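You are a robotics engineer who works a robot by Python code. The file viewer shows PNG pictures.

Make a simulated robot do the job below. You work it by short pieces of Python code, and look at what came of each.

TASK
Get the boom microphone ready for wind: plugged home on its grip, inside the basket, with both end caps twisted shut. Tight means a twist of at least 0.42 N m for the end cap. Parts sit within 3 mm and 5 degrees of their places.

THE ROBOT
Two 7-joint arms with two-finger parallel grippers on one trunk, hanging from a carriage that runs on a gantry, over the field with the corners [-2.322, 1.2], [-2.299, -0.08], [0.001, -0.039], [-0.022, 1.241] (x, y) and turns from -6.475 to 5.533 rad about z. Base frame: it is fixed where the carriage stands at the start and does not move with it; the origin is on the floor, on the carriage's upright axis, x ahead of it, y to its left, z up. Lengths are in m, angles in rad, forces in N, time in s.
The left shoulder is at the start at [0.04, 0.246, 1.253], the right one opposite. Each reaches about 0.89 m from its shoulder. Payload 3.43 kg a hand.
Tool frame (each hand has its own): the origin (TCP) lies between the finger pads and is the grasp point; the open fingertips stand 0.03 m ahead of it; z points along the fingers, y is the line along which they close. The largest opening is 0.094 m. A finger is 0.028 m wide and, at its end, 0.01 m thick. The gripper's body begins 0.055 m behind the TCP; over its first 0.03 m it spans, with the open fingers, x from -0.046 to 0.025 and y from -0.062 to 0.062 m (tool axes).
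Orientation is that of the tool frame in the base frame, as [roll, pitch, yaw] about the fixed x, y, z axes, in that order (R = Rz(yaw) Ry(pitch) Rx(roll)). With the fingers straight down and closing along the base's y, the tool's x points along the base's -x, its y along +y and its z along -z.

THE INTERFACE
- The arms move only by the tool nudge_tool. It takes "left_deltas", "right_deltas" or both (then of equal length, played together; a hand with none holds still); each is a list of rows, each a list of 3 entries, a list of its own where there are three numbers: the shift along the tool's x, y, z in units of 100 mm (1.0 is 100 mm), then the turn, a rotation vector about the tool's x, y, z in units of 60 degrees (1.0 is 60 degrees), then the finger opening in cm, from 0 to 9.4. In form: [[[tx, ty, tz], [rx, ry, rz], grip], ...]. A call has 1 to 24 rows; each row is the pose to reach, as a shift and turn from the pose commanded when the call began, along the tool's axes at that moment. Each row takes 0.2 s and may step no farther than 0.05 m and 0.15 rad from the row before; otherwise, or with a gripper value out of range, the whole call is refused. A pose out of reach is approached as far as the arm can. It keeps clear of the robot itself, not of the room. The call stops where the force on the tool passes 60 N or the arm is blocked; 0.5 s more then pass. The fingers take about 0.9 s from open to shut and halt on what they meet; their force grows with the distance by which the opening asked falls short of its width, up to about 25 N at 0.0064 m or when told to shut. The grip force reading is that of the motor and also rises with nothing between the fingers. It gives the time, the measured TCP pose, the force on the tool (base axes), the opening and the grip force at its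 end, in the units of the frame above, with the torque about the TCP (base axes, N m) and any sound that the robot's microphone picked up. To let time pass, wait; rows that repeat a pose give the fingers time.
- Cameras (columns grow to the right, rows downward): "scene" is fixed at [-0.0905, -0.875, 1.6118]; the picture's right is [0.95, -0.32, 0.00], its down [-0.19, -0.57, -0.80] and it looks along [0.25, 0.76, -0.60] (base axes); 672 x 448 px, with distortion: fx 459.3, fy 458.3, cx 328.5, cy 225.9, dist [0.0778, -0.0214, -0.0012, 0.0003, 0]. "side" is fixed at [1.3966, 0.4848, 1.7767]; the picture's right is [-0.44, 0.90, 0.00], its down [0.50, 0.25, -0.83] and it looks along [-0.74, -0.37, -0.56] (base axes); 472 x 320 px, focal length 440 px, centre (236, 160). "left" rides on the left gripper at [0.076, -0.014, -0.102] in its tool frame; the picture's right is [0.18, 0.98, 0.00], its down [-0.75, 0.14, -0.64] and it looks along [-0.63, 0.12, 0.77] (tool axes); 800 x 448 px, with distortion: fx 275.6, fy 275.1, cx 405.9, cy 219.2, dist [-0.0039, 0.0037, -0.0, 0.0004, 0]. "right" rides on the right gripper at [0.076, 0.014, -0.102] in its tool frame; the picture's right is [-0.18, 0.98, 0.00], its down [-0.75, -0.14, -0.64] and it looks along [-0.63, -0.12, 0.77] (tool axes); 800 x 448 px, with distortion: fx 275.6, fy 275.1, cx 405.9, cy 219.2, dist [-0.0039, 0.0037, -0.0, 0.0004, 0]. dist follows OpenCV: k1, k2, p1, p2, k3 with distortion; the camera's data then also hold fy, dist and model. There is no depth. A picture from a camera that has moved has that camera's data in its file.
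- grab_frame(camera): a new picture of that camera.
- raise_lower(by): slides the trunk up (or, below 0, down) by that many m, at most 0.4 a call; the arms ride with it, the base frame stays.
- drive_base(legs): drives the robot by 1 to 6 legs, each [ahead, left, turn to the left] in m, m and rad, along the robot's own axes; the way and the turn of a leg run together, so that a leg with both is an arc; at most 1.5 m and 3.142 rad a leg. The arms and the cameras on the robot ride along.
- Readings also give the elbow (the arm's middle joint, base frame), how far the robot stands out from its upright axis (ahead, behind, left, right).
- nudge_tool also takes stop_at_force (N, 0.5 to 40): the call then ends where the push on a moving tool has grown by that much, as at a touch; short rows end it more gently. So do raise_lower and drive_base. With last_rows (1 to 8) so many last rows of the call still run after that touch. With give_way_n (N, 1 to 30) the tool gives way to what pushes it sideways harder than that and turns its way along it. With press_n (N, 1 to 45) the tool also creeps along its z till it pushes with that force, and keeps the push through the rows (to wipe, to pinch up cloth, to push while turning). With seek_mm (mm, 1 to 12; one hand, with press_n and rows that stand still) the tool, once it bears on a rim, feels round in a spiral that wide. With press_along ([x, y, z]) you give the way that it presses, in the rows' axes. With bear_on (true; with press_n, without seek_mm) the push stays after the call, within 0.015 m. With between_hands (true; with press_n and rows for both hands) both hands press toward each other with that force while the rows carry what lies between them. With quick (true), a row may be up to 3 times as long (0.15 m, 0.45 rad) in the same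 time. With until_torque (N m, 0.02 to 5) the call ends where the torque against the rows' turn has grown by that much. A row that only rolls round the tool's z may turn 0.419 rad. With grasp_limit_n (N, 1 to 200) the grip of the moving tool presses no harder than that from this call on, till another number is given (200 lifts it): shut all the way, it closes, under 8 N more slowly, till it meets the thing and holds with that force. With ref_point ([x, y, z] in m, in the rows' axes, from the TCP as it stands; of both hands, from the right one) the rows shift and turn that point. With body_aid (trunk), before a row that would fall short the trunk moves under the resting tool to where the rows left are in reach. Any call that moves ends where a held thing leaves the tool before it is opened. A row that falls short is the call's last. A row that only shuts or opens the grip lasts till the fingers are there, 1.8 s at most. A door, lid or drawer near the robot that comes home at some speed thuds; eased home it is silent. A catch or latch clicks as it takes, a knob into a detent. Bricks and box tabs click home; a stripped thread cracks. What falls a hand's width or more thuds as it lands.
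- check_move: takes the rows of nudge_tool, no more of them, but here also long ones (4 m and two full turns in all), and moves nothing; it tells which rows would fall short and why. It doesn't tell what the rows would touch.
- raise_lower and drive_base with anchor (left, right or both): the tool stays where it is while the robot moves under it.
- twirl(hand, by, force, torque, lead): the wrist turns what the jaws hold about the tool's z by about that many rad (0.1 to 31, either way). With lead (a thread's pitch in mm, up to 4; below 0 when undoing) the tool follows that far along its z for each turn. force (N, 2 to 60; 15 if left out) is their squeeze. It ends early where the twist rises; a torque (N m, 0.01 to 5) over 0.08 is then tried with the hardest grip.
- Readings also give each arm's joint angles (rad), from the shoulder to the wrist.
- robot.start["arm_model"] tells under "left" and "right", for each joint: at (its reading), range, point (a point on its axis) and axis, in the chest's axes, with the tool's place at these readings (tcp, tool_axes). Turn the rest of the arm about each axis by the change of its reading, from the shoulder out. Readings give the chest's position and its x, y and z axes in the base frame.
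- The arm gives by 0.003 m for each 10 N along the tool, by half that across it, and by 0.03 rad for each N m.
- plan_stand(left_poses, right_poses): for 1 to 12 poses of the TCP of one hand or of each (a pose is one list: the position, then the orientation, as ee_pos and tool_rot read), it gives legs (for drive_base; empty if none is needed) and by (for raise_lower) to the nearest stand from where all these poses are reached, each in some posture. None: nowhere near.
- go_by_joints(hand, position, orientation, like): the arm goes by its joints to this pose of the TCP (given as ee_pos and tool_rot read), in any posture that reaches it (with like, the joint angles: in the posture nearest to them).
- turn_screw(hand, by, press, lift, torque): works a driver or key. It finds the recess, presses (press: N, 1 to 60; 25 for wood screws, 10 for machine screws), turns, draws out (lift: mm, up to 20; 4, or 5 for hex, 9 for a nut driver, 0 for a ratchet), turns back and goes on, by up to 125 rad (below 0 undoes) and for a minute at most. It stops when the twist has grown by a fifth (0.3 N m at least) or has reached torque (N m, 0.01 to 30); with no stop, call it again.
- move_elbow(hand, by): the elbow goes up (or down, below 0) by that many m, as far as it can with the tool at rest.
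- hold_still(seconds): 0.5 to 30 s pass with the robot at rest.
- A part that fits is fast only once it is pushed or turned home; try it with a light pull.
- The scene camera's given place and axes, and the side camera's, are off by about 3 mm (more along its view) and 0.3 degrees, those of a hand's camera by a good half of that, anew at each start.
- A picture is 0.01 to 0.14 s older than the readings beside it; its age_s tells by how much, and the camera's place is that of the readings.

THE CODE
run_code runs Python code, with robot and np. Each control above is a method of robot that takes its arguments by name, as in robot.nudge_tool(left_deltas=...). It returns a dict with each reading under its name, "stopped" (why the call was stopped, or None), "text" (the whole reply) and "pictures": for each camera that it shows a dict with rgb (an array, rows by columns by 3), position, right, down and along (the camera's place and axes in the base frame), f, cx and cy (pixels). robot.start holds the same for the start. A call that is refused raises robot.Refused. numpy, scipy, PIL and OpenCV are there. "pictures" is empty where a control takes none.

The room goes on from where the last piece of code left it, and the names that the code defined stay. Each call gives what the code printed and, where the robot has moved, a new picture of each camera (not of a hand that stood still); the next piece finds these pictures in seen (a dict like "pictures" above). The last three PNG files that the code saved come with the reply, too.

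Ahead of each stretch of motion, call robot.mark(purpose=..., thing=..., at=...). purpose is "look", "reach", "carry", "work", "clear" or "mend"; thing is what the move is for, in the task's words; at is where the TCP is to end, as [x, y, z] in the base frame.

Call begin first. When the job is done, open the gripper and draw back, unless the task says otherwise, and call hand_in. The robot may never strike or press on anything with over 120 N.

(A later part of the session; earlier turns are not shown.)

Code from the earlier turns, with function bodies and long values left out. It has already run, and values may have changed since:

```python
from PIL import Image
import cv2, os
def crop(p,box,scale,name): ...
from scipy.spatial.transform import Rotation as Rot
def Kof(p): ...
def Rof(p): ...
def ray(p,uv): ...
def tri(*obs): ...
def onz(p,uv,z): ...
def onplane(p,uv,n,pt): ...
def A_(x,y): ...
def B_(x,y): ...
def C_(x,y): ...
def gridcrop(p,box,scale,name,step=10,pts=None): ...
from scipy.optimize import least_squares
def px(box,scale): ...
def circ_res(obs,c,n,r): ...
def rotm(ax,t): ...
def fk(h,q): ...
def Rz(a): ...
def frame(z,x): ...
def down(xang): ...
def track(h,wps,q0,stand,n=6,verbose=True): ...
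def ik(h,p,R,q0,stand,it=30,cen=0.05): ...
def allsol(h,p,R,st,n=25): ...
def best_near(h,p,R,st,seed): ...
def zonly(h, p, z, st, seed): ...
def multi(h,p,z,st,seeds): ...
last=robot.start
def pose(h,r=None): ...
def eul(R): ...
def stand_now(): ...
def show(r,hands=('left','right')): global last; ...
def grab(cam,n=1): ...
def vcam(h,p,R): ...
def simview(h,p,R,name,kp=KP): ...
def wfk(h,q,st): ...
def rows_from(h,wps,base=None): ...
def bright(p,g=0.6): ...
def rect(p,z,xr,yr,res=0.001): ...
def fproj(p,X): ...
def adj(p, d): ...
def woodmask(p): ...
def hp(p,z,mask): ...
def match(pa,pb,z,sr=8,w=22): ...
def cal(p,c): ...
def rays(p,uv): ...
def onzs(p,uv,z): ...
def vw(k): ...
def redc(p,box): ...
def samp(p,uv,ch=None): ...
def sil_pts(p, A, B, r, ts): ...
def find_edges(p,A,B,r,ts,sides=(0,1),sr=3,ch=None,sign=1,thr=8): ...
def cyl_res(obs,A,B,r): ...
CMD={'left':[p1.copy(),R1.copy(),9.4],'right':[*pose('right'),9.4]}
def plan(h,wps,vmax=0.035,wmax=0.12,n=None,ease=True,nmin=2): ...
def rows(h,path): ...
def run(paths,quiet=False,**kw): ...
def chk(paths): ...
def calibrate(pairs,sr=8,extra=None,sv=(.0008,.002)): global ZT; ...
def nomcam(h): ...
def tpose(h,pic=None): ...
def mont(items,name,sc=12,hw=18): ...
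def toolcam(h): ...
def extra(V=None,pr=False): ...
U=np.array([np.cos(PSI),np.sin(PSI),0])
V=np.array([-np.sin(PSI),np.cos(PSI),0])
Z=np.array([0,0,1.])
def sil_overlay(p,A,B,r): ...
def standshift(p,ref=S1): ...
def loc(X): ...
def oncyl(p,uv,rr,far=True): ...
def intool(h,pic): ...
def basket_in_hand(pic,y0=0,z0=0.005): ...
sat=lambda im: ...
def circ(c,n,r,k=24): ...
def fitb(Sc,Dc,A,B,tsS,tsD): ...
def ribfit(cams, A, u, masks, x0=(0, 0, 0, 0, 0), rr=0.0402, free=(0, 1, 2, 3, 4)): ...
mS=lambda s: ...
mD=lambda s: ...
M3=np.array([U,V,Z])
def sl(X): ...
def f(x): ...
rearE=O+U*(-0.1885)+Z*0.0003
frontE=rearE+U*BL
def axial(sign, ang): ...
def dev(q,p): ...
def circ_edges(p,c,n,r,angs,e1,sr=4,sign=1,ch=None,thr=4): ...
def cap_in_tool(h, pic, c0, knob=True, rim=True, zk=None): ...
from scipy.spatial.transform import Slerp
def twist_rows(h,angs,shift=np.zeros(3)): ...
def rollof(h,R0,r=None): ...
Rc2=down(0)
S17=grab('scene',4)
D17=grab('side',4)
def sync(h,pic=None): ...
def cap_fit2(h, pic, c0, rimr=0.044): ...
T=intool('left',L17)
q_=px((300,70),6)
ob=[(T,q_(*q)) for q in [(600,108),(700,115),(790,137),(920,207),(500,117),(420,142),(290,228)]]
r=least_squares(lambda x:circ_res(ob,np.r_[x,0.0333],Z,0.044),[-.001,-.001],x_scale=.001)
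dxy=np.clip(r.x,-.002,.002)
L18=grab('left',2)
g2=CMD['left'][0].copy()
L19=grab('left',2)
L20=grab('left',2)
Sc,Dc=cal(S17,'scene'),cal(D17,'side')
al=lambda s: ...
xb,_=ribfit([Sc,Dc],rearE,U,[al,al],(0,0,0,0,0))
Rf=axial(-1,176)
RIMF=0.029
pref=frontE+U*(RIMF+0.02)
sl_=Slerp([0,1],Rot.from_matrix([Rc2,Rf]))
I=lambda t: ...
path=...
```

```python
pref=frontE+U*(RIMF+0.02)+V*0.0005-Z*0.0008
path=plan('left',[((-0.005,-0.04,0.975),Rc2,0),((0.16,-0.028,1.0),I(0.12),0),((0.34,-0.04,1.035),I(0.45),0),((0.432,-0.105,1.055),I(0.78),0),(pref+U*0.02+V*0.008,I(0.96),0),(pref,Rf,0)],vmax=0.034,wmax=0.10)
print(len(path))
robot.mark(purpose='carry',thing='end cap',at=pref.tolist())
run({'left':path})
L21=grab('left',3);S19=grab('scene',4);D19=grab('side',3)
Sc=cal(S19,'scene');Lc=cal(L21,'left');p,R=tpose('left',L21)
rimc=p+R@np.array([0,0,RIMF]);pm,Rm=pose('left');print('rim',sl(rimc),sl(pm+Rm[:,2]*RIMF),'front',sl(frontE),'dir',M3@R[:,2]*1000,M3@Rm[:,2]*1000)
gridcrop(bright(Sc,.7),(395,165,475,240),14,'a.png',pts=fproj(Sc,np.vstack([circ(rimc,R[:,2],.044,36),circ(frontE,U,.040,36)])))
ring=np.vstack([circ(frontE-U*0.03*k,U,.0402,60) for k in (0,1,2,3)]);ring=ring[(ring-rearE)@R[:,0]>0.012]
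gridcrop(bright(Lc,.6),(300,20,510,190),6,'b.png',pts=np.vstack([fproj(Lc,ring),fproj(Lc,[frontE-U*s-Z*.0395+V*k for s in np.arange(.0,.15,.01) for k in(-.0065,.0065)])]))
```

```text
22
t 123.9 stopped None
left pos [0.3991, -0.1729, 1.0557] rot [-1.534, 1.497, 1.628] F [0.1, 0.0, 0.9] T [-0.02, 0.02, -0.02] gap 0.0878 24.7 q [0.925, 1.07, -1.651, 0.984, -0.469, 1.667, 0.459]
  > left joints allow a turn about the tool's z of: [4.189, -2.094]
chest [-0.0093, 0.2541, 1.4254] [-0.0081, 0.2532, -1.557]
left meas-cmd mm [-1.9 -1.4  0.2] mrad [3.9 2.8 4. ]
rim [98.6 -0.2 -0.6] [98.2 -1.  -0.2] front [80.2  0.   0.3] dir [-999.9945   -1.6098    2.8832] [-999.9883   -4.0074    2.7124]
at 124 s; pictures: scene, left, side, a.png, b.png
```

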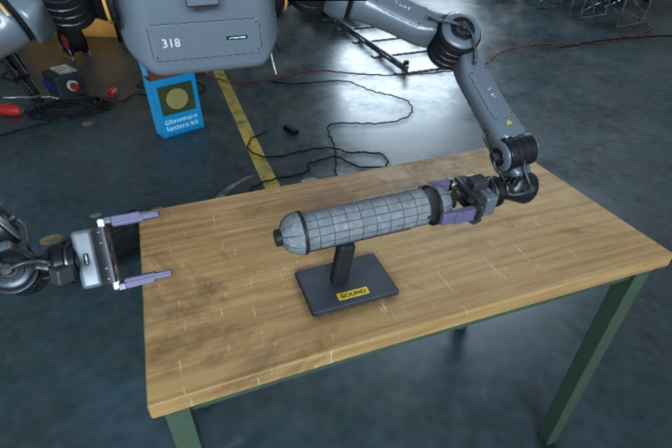

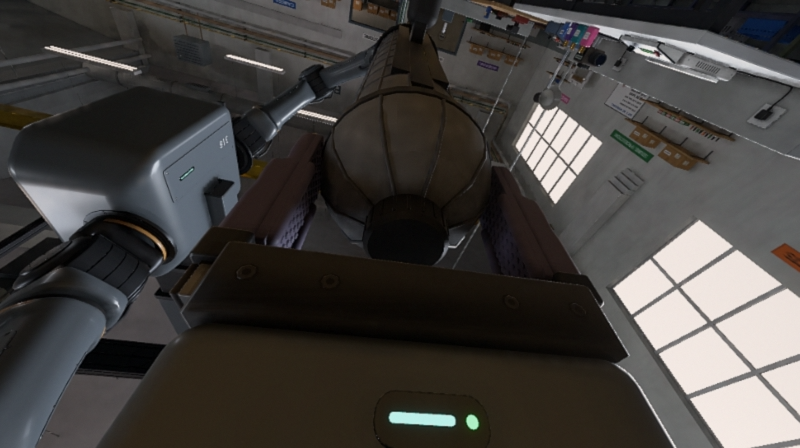

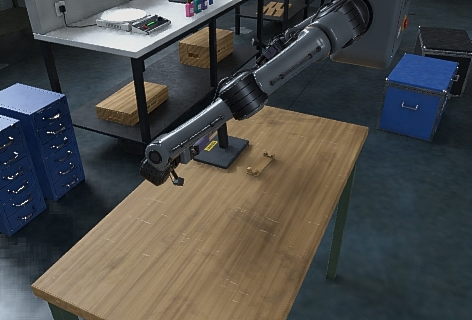

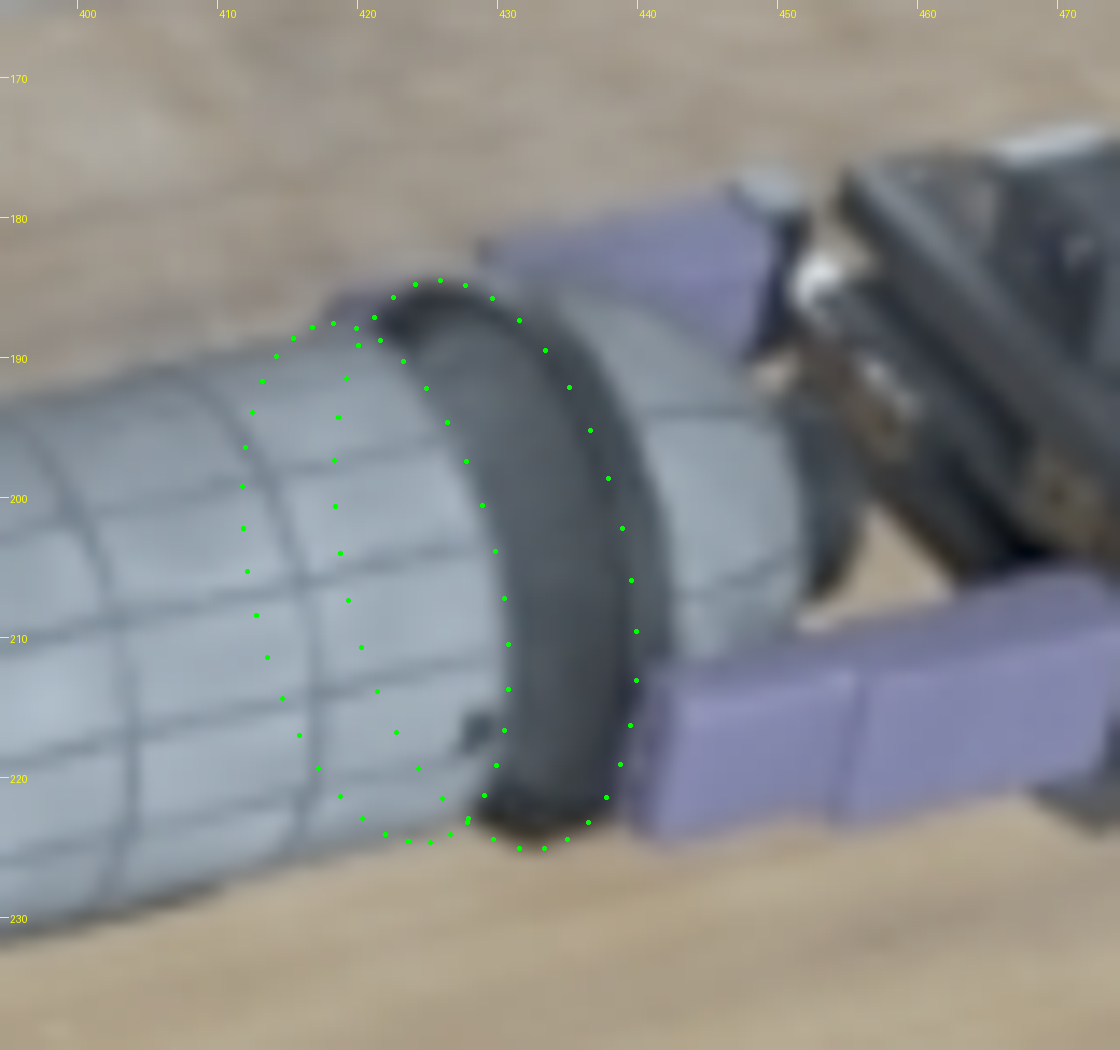

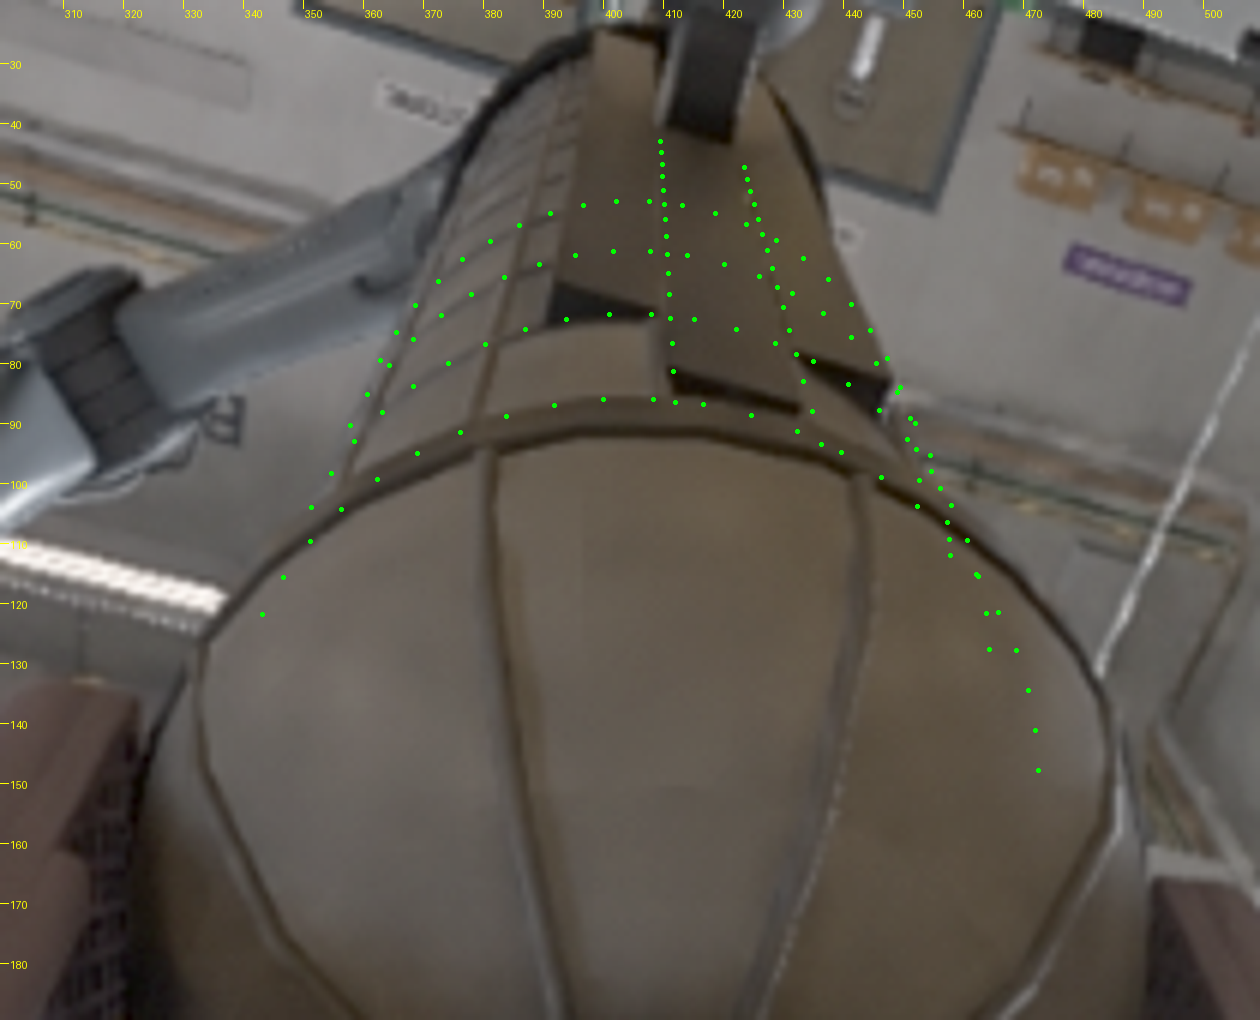

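```python
p0=CMD['left'][0]+V*0.0007+Z*0.0005;Rf=Rot.from_rotvec(-0.0025*Z-0.0025*V).as_matrix()@Rf
robot.mark(purpose='carry',thing='end cap',at=(p0-U*0.0235).tolist())
ds=np.r_[0.005,0.01,0.014,np.arange(0.016,0.0311,0.0015)]
run({'left':[(p0-U*d,Rf,0) for d in ds]},stop_at_force=4)
L22=grab('left',2);S20=grab('scene',3)
p,R=tpose('left',L22);pm,Rm=pose('left');print('rim',sl(p+R[:,2]*RIMF),sl(pm+Rm[:,2]*RIMF),M3@Rm[:,2]*1000,standshift(S20)[:3])
gridcrop(bright(S20,.7),(395,165,475,240),14,'a.png')
Image.fromarray(np.hstack([bright(q,.55)['rgb'][50:280,300:510] for q in (L21,L22)])).resize((1260,690),Image.BICUBIC).save('c.png')
```

```text
t 126.4 stopped stopped in row 10 (left hand): the force on the tool changed by as much as was asked; the commanded pose now lies on the row's line, as far along as the tool got
left pos [0.38, -0.1708, 1.0555] rot [-1.526, 1.497, 1.633] F [1.4, -0.2, -0.5] T [0.02, 0.03, -0.02] gap 0.0877 24.5 q [0.897, 1.08, -1.597, 1.051, -0.497, 1.604, 0.45]
  > left joints allow a turn about the tool's z of: [4.363, -2.269]
  > stopped in row 10 (left hand): the force on the tool changed by as much as was asked; the commanded pose now lies on the row's line, as far along as the tool got
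chest [-0.0093, 0.2541, 1.4254] [-0.0081, 0.2532, -1.557]
left meas-cmd mm [10.   0.5 -0.5] mrad [3.8 5.9 3.5]
rim [80.8  1.2 -0.2] [79.1  1.5 -0.4] [-999.994    -1.0291    3.3017] [[-0.625, 0.125, 0.99], [-0.5, 0.125, 0.99], [-0.375, 0.125, 1.0]]
at 126 s; pictures: scene, left, side, a.png, c.png
```

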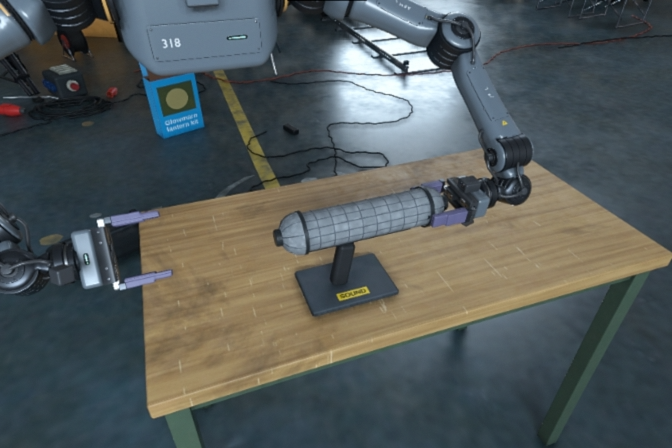

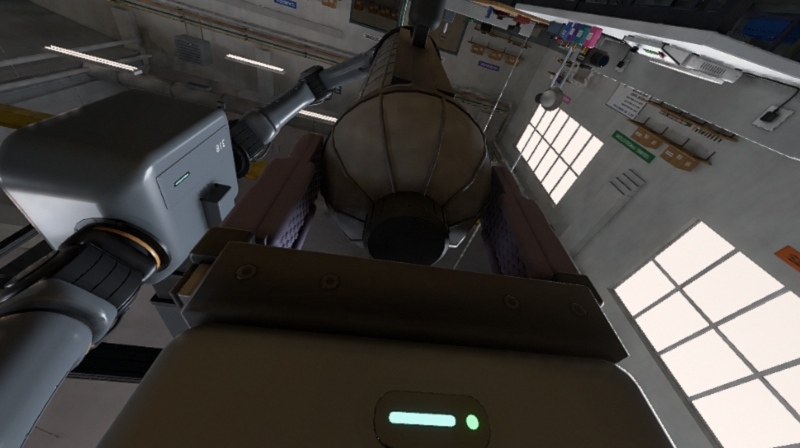

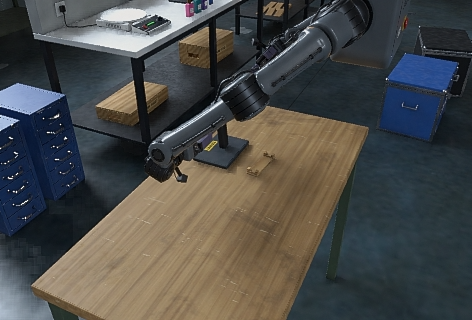

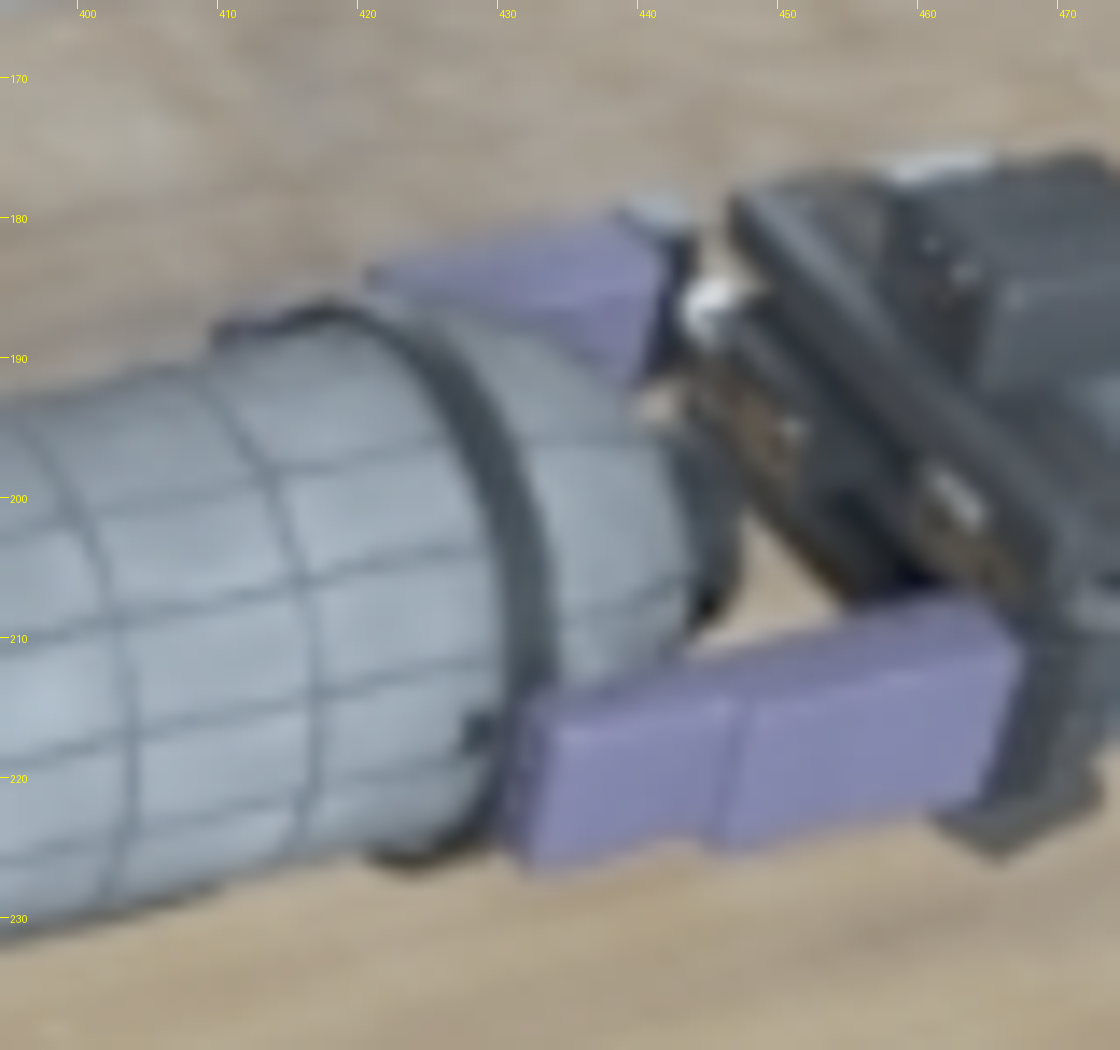

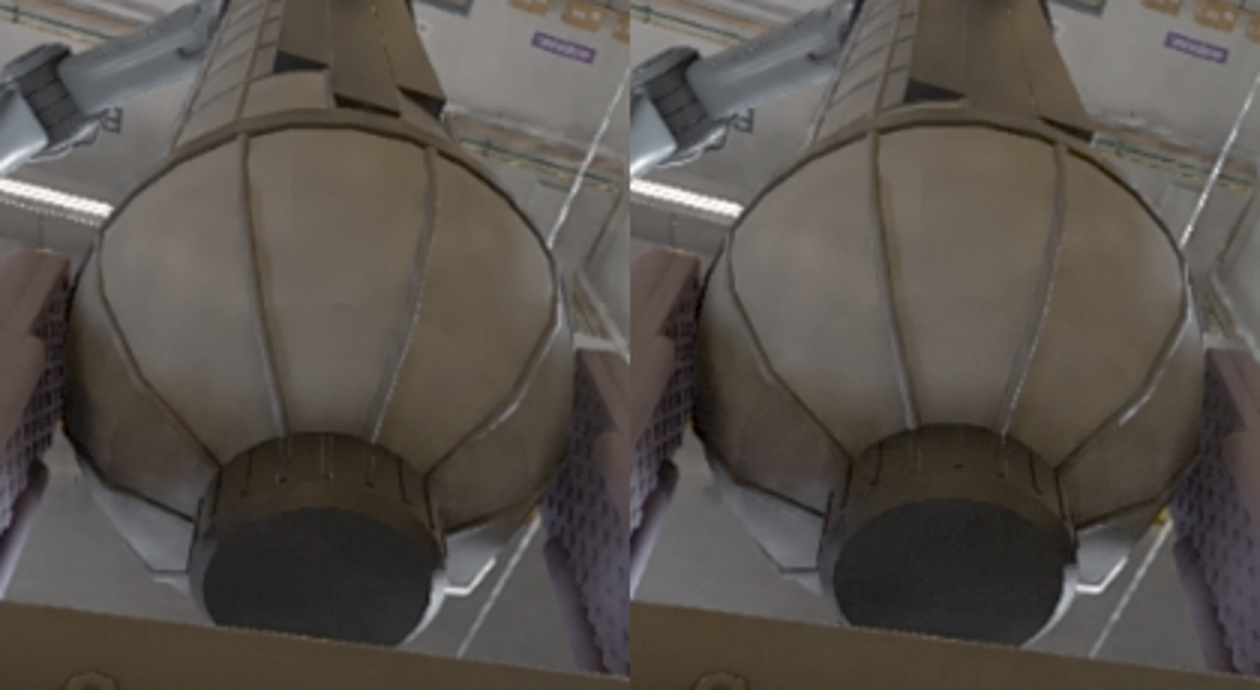

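```python
T=intool('left',L22);T1=intool('left',L21)
gridcrop(bright(L22,.5),(345,20,485,130),9,'a.png')
gridcrop(bright(L21,.5),(345,20,485,130),9,'b.png')
Sc=cal(S20,'scene')
def prof(p,c,name):
    # outline of a circle's extreme points across the view, in mm from the model axis
    w=p['position']-c;w-=U*(w@U);w/=np.linalg.norm(w);n=np.cross(U,w);n*=np.sign(n[2]);ss=np.arange(-.052,.052,.0002)
    pr=np.mean([samp(p,fproj(p,c+U*k+np.outer(ss,n)),lambda im:im[...,0]) for k in(-.0007,0,.0007)],0);g=np.gradient(cv2.GaussianBlur(pr[None],(0,0),3)[0])
    lo=ss[np.argmin(np.where(ss<-.036,g,0))];hi=ss[np.argmax(np.where(ss>.036,g,0))];print(name,round(lo*1000,1),round(hi*1000,1),'mid',round((lo+hi)*500,2),n)
for uu in (0.02,0.035,0.05,0.08,0.12,0.2): prof(Sc,frontE-U*uu,'basket %.2f'%uu)
for uu in (0.0005,0.002,0.004): prof(Sc,frontE+U*uu,'front cap')
for uu in (0.001,0.003): prof(Sc,rearE+U*uu,'rear cap')
```

```text
basket 0.02 -39.8 39.0 mid -0.4 [-0.0103  0.6255  0.7802]
basket 0.04 -40.8 38.8 mid -1.0 [-0.0103  0.6255  0.7802]
basket 0.05 -42.0 39.4 mid -1.3 [-0.0103  0.6255  0.7802]
basket 0.08 -42.0 38.8 mid -1.6 [-0.0103  0.6255  0.7802]
basket 0.12 -41.8 40.2 mid -0.8 [-0.0103  0.6255  0.7802]
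basket 0.20 -50.8 39.4 mid -5.7 [-0.0103  0.6255  0.7802]
front cap -44.2 43.2 mid -0.5 [-0.0103  0.6255  0.7802]
front cap -44.4 43.4 mid -0.5 [-0.0103  0.6255  0.7802]
front cap -44.6 44.0 mid -0.3 [-0.0103  0.6255  0.7802]
rear cap -44.6 44.6 mid -0.0 [-0.0103  0.6255  0.7802]
rear cap -44.6 44.2 mid -0.2 [-0.0103  0.6255  0.7802]
at 126 s; pictures: a.png, b.png
```

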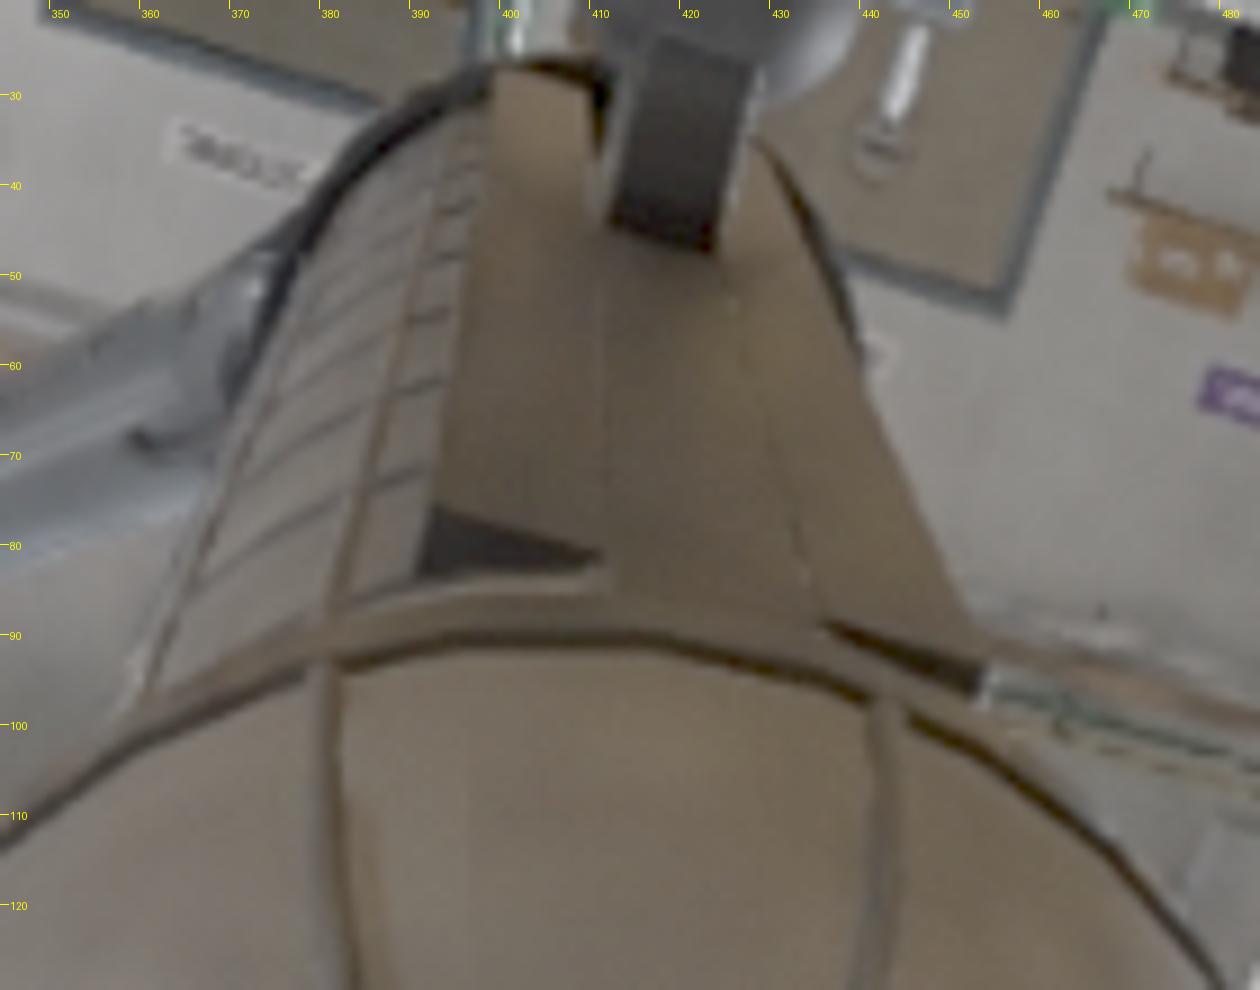

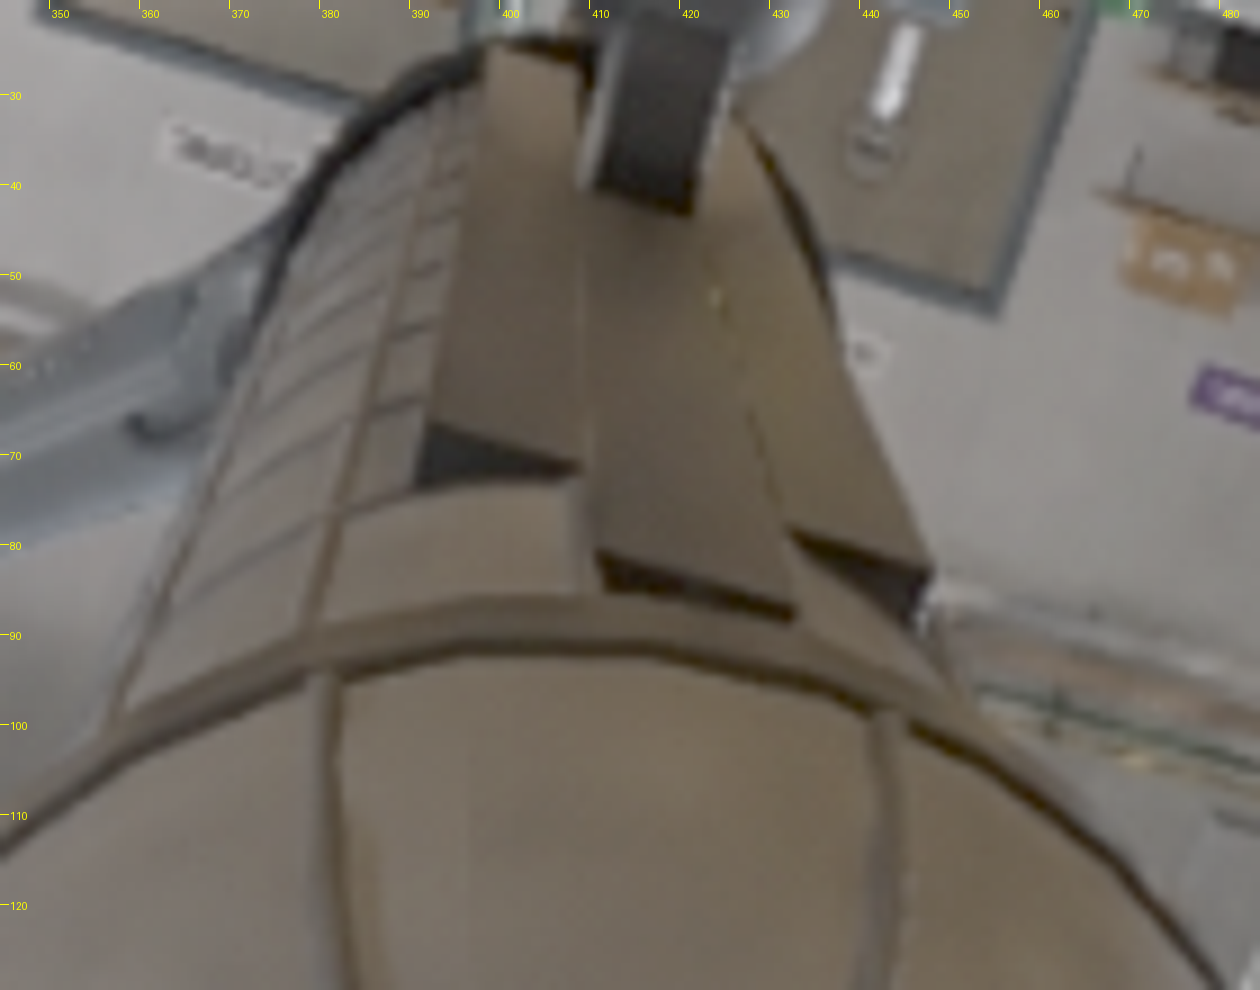

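```python
t_=px((345,20),9)
def mirror_pt(T,uvL,uvR,zc):
    a_=onplane(T,uvL,Z,[0,0,zc]);b_=onplane(T,uvR,Z,[0,0,zc]);return (a_+b_)/2*1000,np.linalg.norm(a_-b_)*1000,np.degrees(np.arctan2((b_-a_)[0],(b_-a_)[1]))
p21=sl(tpose('left',L21)[0])[0]/2+ (98.2+29)/2;p22=(80.8+79.1)/2+29
print(p21,p22)
for nm,TT,pu,qs in (('L21',T1,p21,[((428,422),(935,568),49.8),((595,550),(798,605),71.5),((592,188),(695,216),-75)]),('L22',T,p22,[((432,503),(985,665),49.8),((610,226),(716,257),-75)])):
    for a_,b_,uu in qs:
        m,w_,an=mirror_pt(TT,t_(*a_),t_(*b_),(pu-uu)/1000);ang=np.radians(-an)
        print(nm,uu,np.round(m,1),round(w_,1),round(an,1),'-> axis at (x,y) for r=40:',np.round(m[:2]-40*np.array([np.cos(np.radians(4)),np.sin(np.radians(4))]),1))
# ring ribs of the basket and the cap's rim in the tool frame
for nm,TT,pu,rings,rim in (('L21',T1,p21,[(50.2,[(180,593),(250,548),(320,520),(400,492)]),(20.2,[(218,475),(290,435),(370,408),(420,397)])],[(110,735),(200,682),(330,625),(470,595),(640,595),(800,628),(950,690),(1060,765)]),
   ('L22',T,p22,[(20.2,[(200,578),(280,525),(360,490),(425,470)]),(-9.8,[(240,462),(310,415),(385,392),(440,381)])],[(110,722),(200,675),(330,618),(470,588),(950,680),(1060,757)])):
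    ob=lambda qs:[(TT,t_(*q)) for q in qs]
    r=least_squares(lambda x:np.concatenate([circ_res(ob(qs),np.r_[x,(pu-uu)/1000],Z,.0402) for uu,qs in rings]),[3e-4,3e-4],x_scale=.001);print(nm,'basket',r.x*1000,np.round(r.fun,1))
    r=least_squares(lambda x:circ_res(ob(rim),np.r_[x,.029],Z,.044),[3e-4,3e-4],x_scale=.001);print(nm,'cap rim',r.x*1000,np.round(r.fun,1))
```

```text
127.4 108.94999999999999
L21 49.8 [39.   1.8 77.6] 34.8 -3.9 -> axis at (x,y) for r=40: [-0.9 -1. ]
L21 71.5 [39.4  1.6 55.9] 12.5 -3.3 -> axis at (x,y) for r=40: [-0.5 -1.2]
L21 -75 [ 39.6   2.1 202.4] 11.1 -2.3 -> axis at (x,y) for r=40: [-0.3 -0.7]
L22 49.8 [38.4  3.  59.1] 35.0 -4.4 -> axis at (x,y) for r=40: [-1.5  0.2]
L22 -75 [ 38.9   3.8 184. ] 10.9 -3.4 -> axis at (x,y) for r=40: [-1.  1.]
L21 basket [-2.1055 -3.298 ] [0.7 0.5 0.6 0.2 1.  0.6 0.1 0.1]
L21 cap rim [0.5141 0.8438] [0.2 0.3 0.2 0.4 0.1 0.1 0.1 0.2]
L22 basket [-2.8957 -2.0431] [0.8 0.7 0.5 0.  0.8 1.1 0.3 0. ]
L22 cap rim [0.8833 0.7527] [0.2 0.5 0.1 0.2 0.1 0.2]
at 126 s; pictures: none, as the robot has not moved
```

```python
CMD['left']=[p0-U*0.0205,Rf,0]
p1_=CMD['left'][0]+Z*0.0016+V*0.0001
robot.mark(purpose='mend',thing='end cap',at=(p1_-U*0.005).tolist())
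path=[(CMD['left'][0]+U*0.0015+Z*0.0008,Rf,0),(p1_+U*0.0012,Rf,0)]+[(p1_-U*d,Rf,0) for d in np.arange(0,0.0111,0.0012)]
run({'left':path},stop_at_force=5)
L23=grab('left',2);S21=grab('scene',3)
p,R=tpose('left',L23);pm,Rm=pose('left');print('rim',sl(p+R[:,2]*RIMF),sl(pm+Rm[:,2]*RIMF),M3@Rm[:,2]*1000,standshift(S21)[:3])
gridcrop(bright(S21,.7),(395,165,475,240),14,'a.png')
Image.fromarray(np.hstack([bright(q,.55)['rgb'][50:280,300:510] for q in (L21,L23)])).resize((1260,690),Image.BICUBIC).save('c.png')
```

```text
t 129.1 stopped stopped in row 11 (left hand): the force on the tool changed by as much as was asked; the commanded pose now lies on the row's line, as far along as the tool got
left pos [0.3746, -0.1716, 1.0566] rot [-1.577, 1.499, 1.584] F [2.2, -0.4, -1.3] T [-0.01, 0.02, 0.02] gap 0.0877 25.1 q [0.888, 1.087, -1.576, 1.077, -0.508, 1.58, 0.449]
  > left joints allow a turn about the tool's z of: [4.363, -2.269]
  > stopped in row 11 (left hand): the force on the tool changed by as much as was asked; the commanded pose now lies on the row's line, as far along as the tool got
chest [-0.0092, 0.2541, 1.4254] [-0.0081, 0.2532, -1.557]
left meas-cmd mm [ 4.9 -0.4 -1. ] mrad [1.9 2.1 5.4]
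rim [75.4  0.5 -1.7] [73.7  0.7  0.6] [-999.9957   -2.8914   -0.445 ] [[-0.5, 0.125, 0.99], [-0.625, 0.125, 0.99], [-0.375, 0.125, 1.0]]
at 129 s; pictures: scene, left, side, a.png, c.png
```

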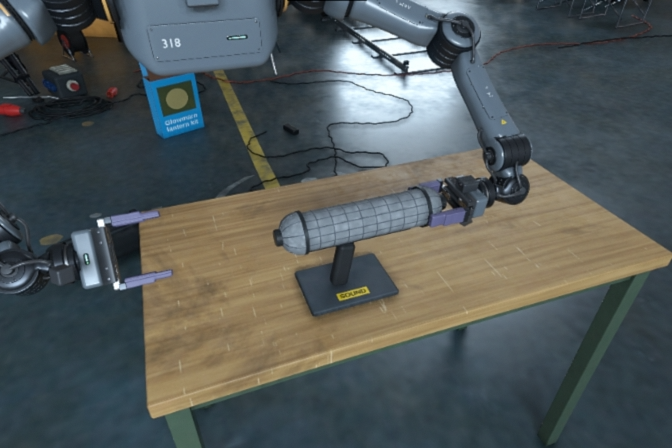

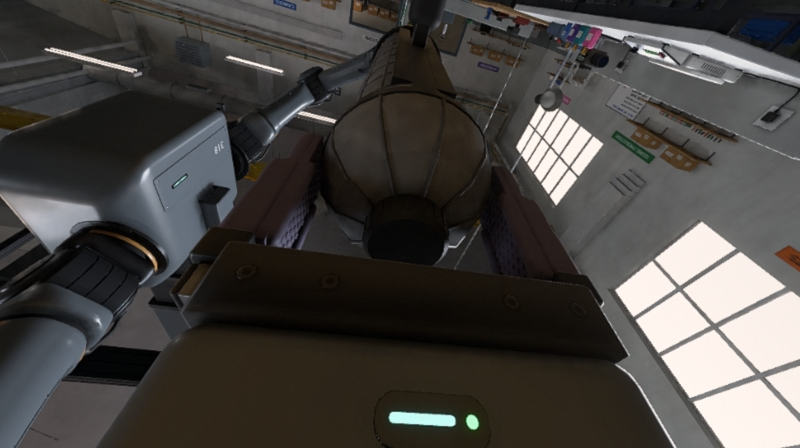

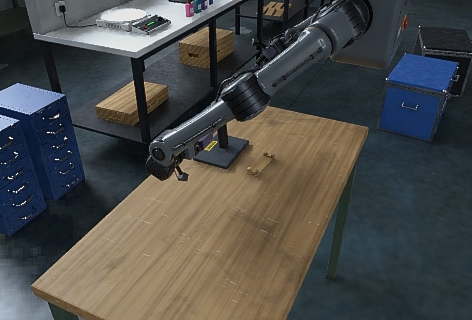

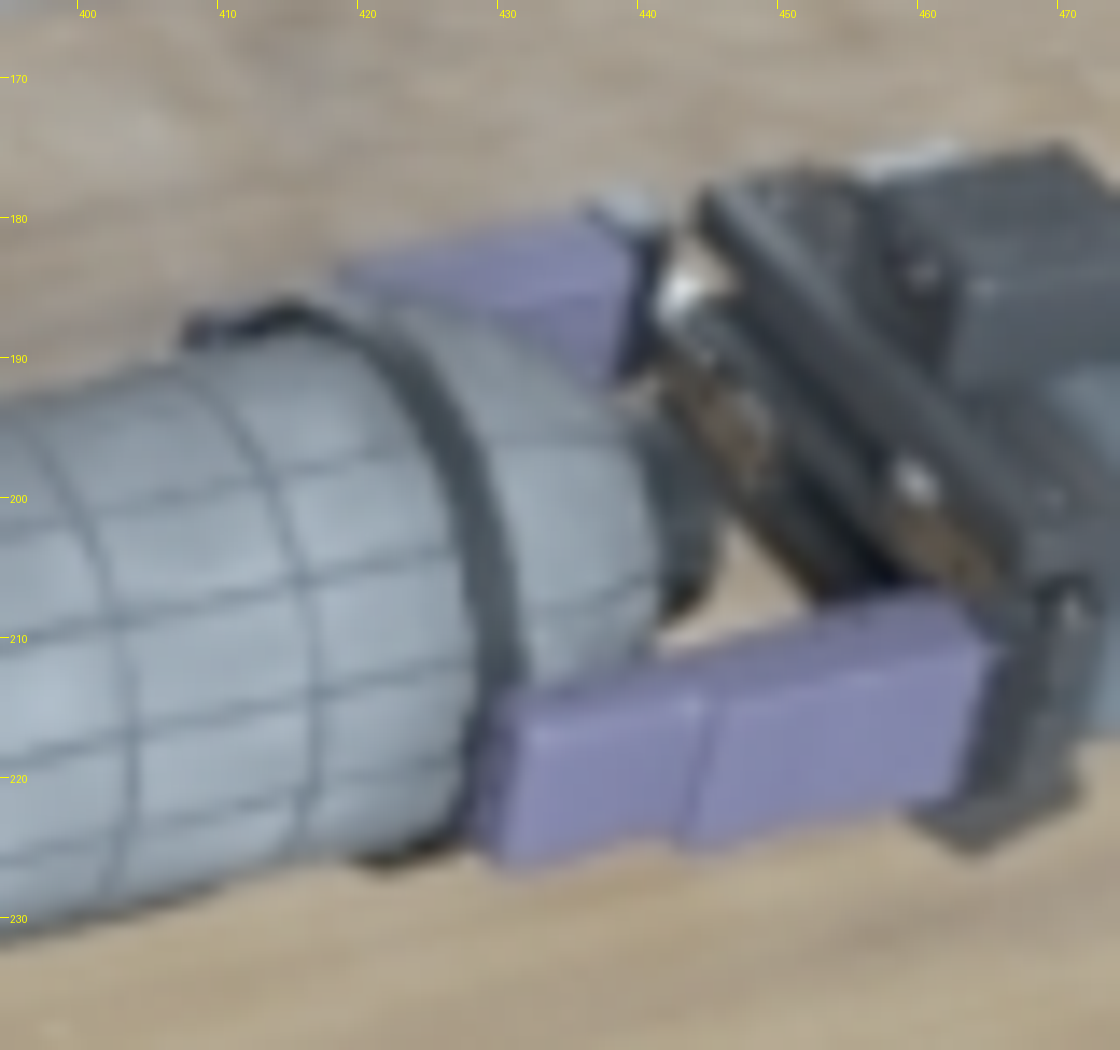

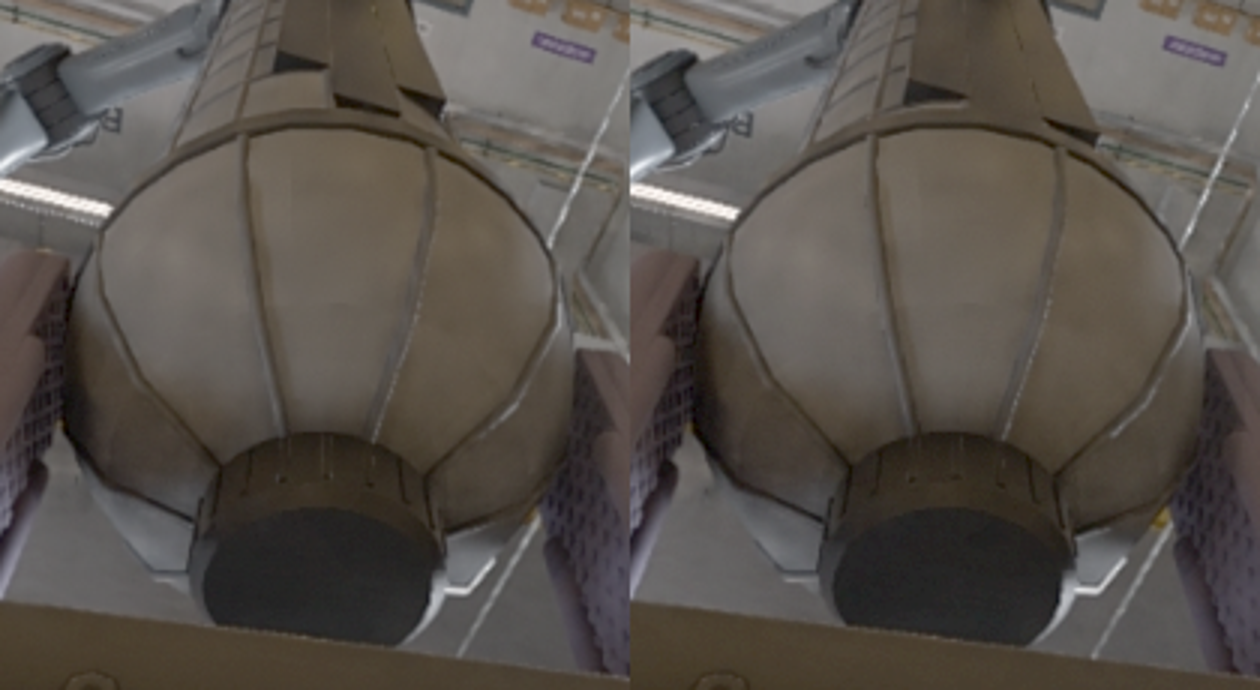

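```python
CMD['left']=[p1_-U*0.0062,Rf,0]
Rf0=pose('left')[1]
robot.mark(purpose='work',thing='end cap',at=CMD['left'][0].tolist())
angs=np.r_[0.08,0.22,0.38,0.54,0.68,0.8,0.89,0.95,0.99,0.99+np.arange(1,16)*0.015]
r=robot.nudge_tool(left_deltas=twist_rows('left',angs),press_n=3,until_torque=0.58)
show(r,('left',));print('rolled',rollof('left',Rf0))
L24=grab('left',2);S22=grab('scene',3)
p,R=tpose('left',L24);pm,Rm=pose('left');print('rim',sl(p+R[:,2]*RIMF),sl(pm+Rm[:,2]*RIMF),M3@Rm[:,2]*1000,standshift(S22)[:3])
gridcrop(bright(S22,.7),(395,165,475,240),14,'a.png')
Image.fromarray(np.hstack([bright(q,.55)['rgb'][50:280,300:510] for q in (L23,L24)])).resize((1260,690),Image.BICUBIC).save('c.png')
```

```text
t 135.6 stopped None
left pos [0.3723, -0.172, 1.0571] rot [1.575, 0.446, -1.56] F [2.5, 2.2, -1.5] T [0.38, -0.05, -0.02] gap 0.0867 22.8 q [0.817, 1.117, -1.587, 1.124, 0.082, 1.566, -0.241]
  > left joints allow a turn about the tool's z of: [3.142, -3.491]
chest [-0.0091, 0.2544, 1.4254] [-0.0081, 0.2532, -1.557]
rolled 1.1965800535208742
rim [73.9  0.9  1.2] [71.4  0.7  1. ] [-999.9646    7.5169   -3.7925] [[-0.625, 0.125, 0.99], [-0.625, 0.125, 0.99], [-0.375, 0.125, 1.0]]
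at 136 s; pictures: scene, left, side, a.png, c.png
```

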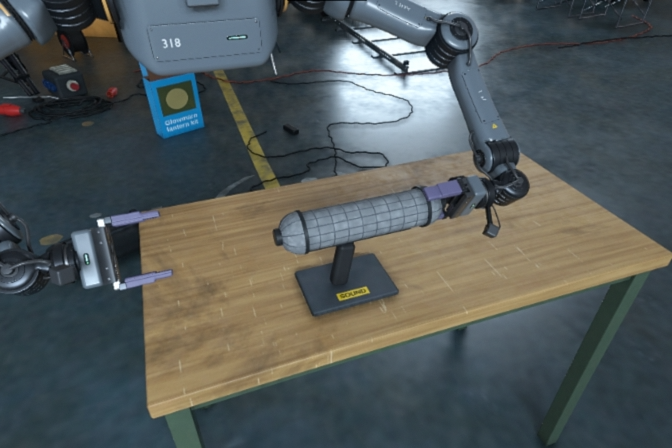

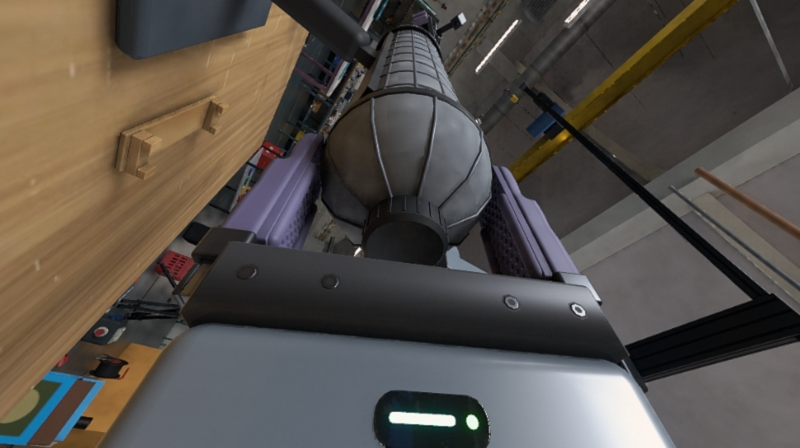

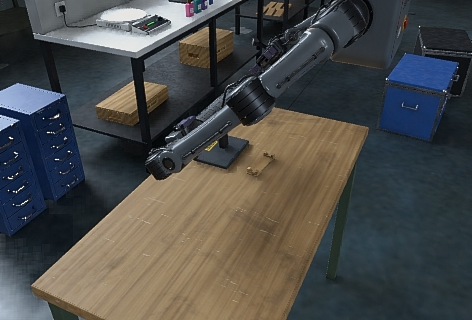

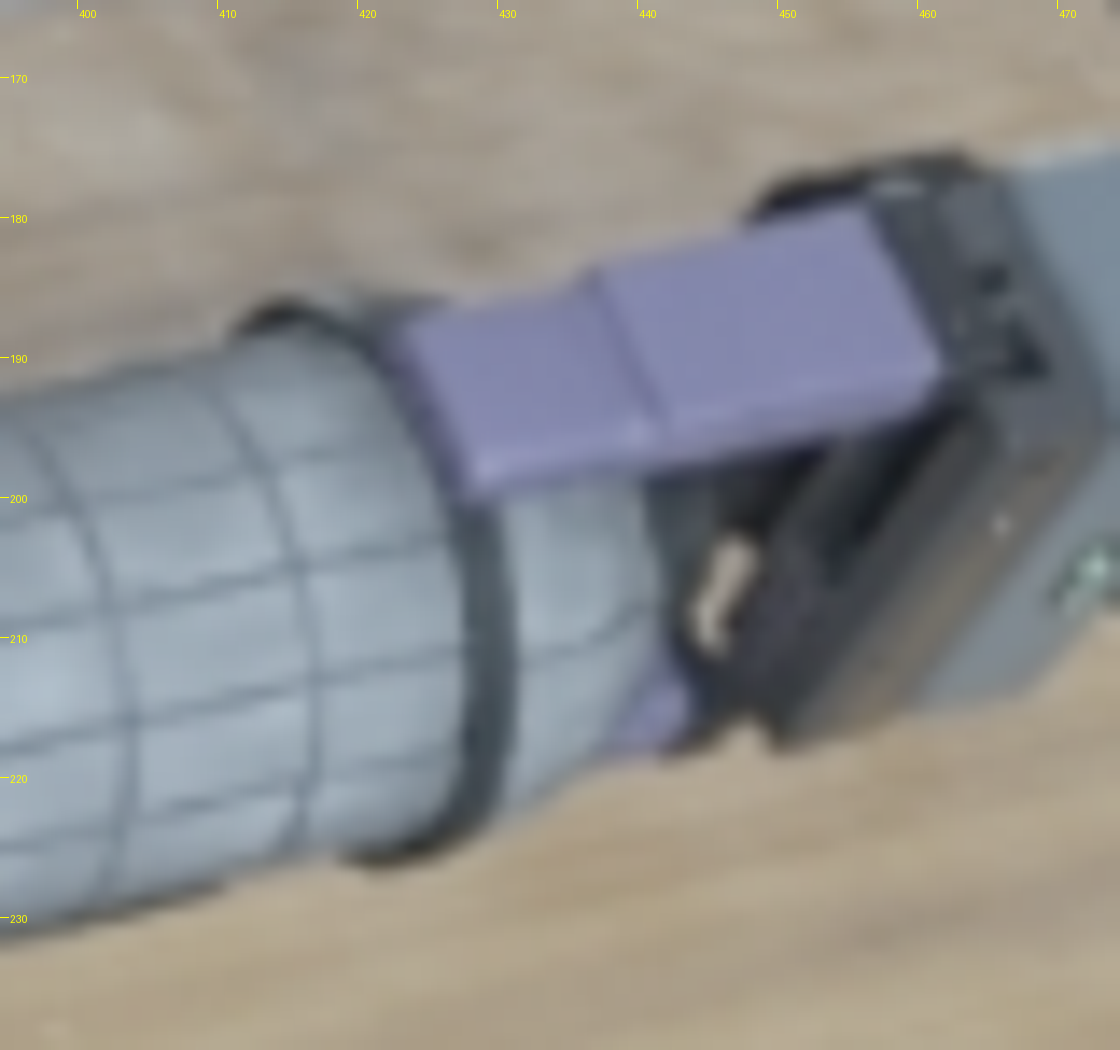

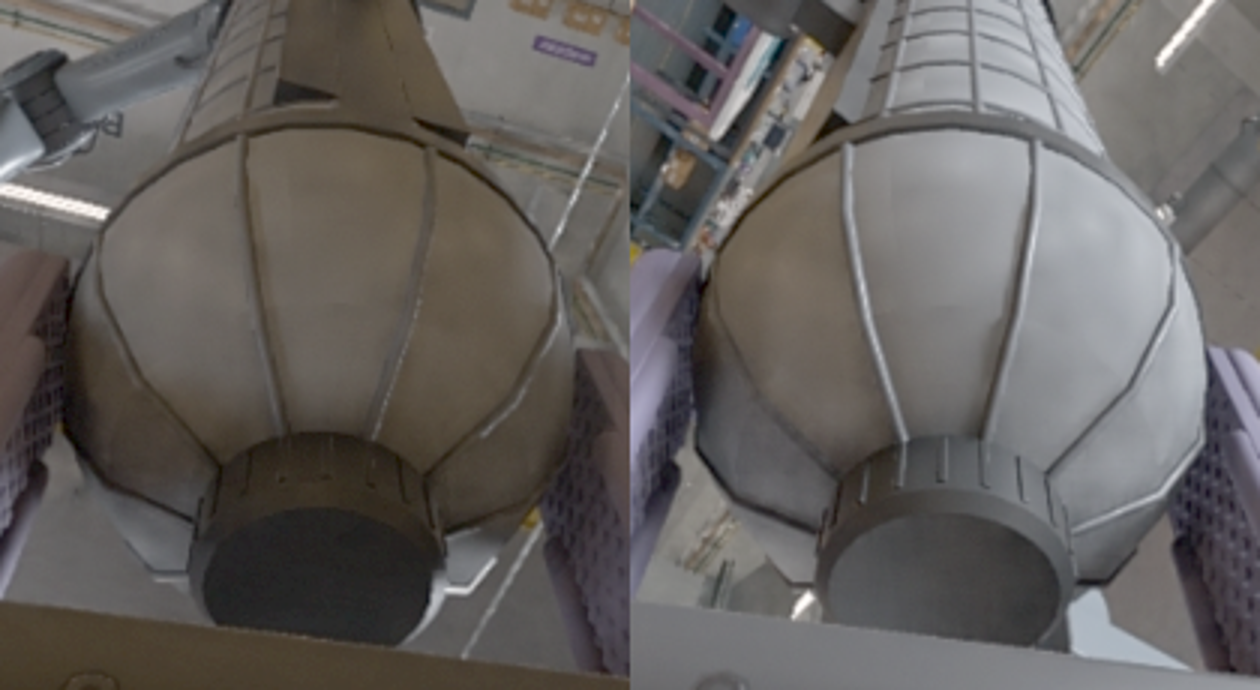

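```python
CMD['left']=[pose('left')[0],pose('left')[1],0]
r=robot.nudge_tool(left_deltas=twist_rows('left',np.arange(1,15)*0.014),until_torque=0.26)
show(r,('left',));print('rolled',rollof('left',Rf0))
L25=grab('left',2);S23=grab('scene',3);print(standshift(S23)[:3])
Image.fromarray(np.hstack([bright(q,.55)['rgb'][40:200,330:490] for q in (L24,L25)])).resize((1440,720),Image.BICUBIC).save('c.png')
```

```text
t 136.4 stopped stopped in row 2 (left hand): the torque grew by the amount asked; the commanded pose is now the measured one
left pos [0.3723, -0.1723, 1.0569] rot [1.573, 0.441, -1.559] F [1.3, 0.5, 0.3] T [0.12, 0.07, -0.03] gap 0.0865 22.3 q [0.812, 1.117, -1.583, 1.124, 0.086, 1.566, -0.246]
  > left joints allow a turn about the tool's z of: [3.142, -3.491]
  > stopped in row 2 (left hand): the torque grew by the amount asked; the commanded pose is now the measured one
chest [-0.0094, 0.254, 1.4253] [-0.0081, 0.2531, -1.557]
rolled 1.2015829456263378
[[-0.625, 0.125, 0.99], [-0.625, 0.125, 0.99], [-0.5, 0.0, 1.0]]
at 136 s; pictures: scene, side, c.png
```

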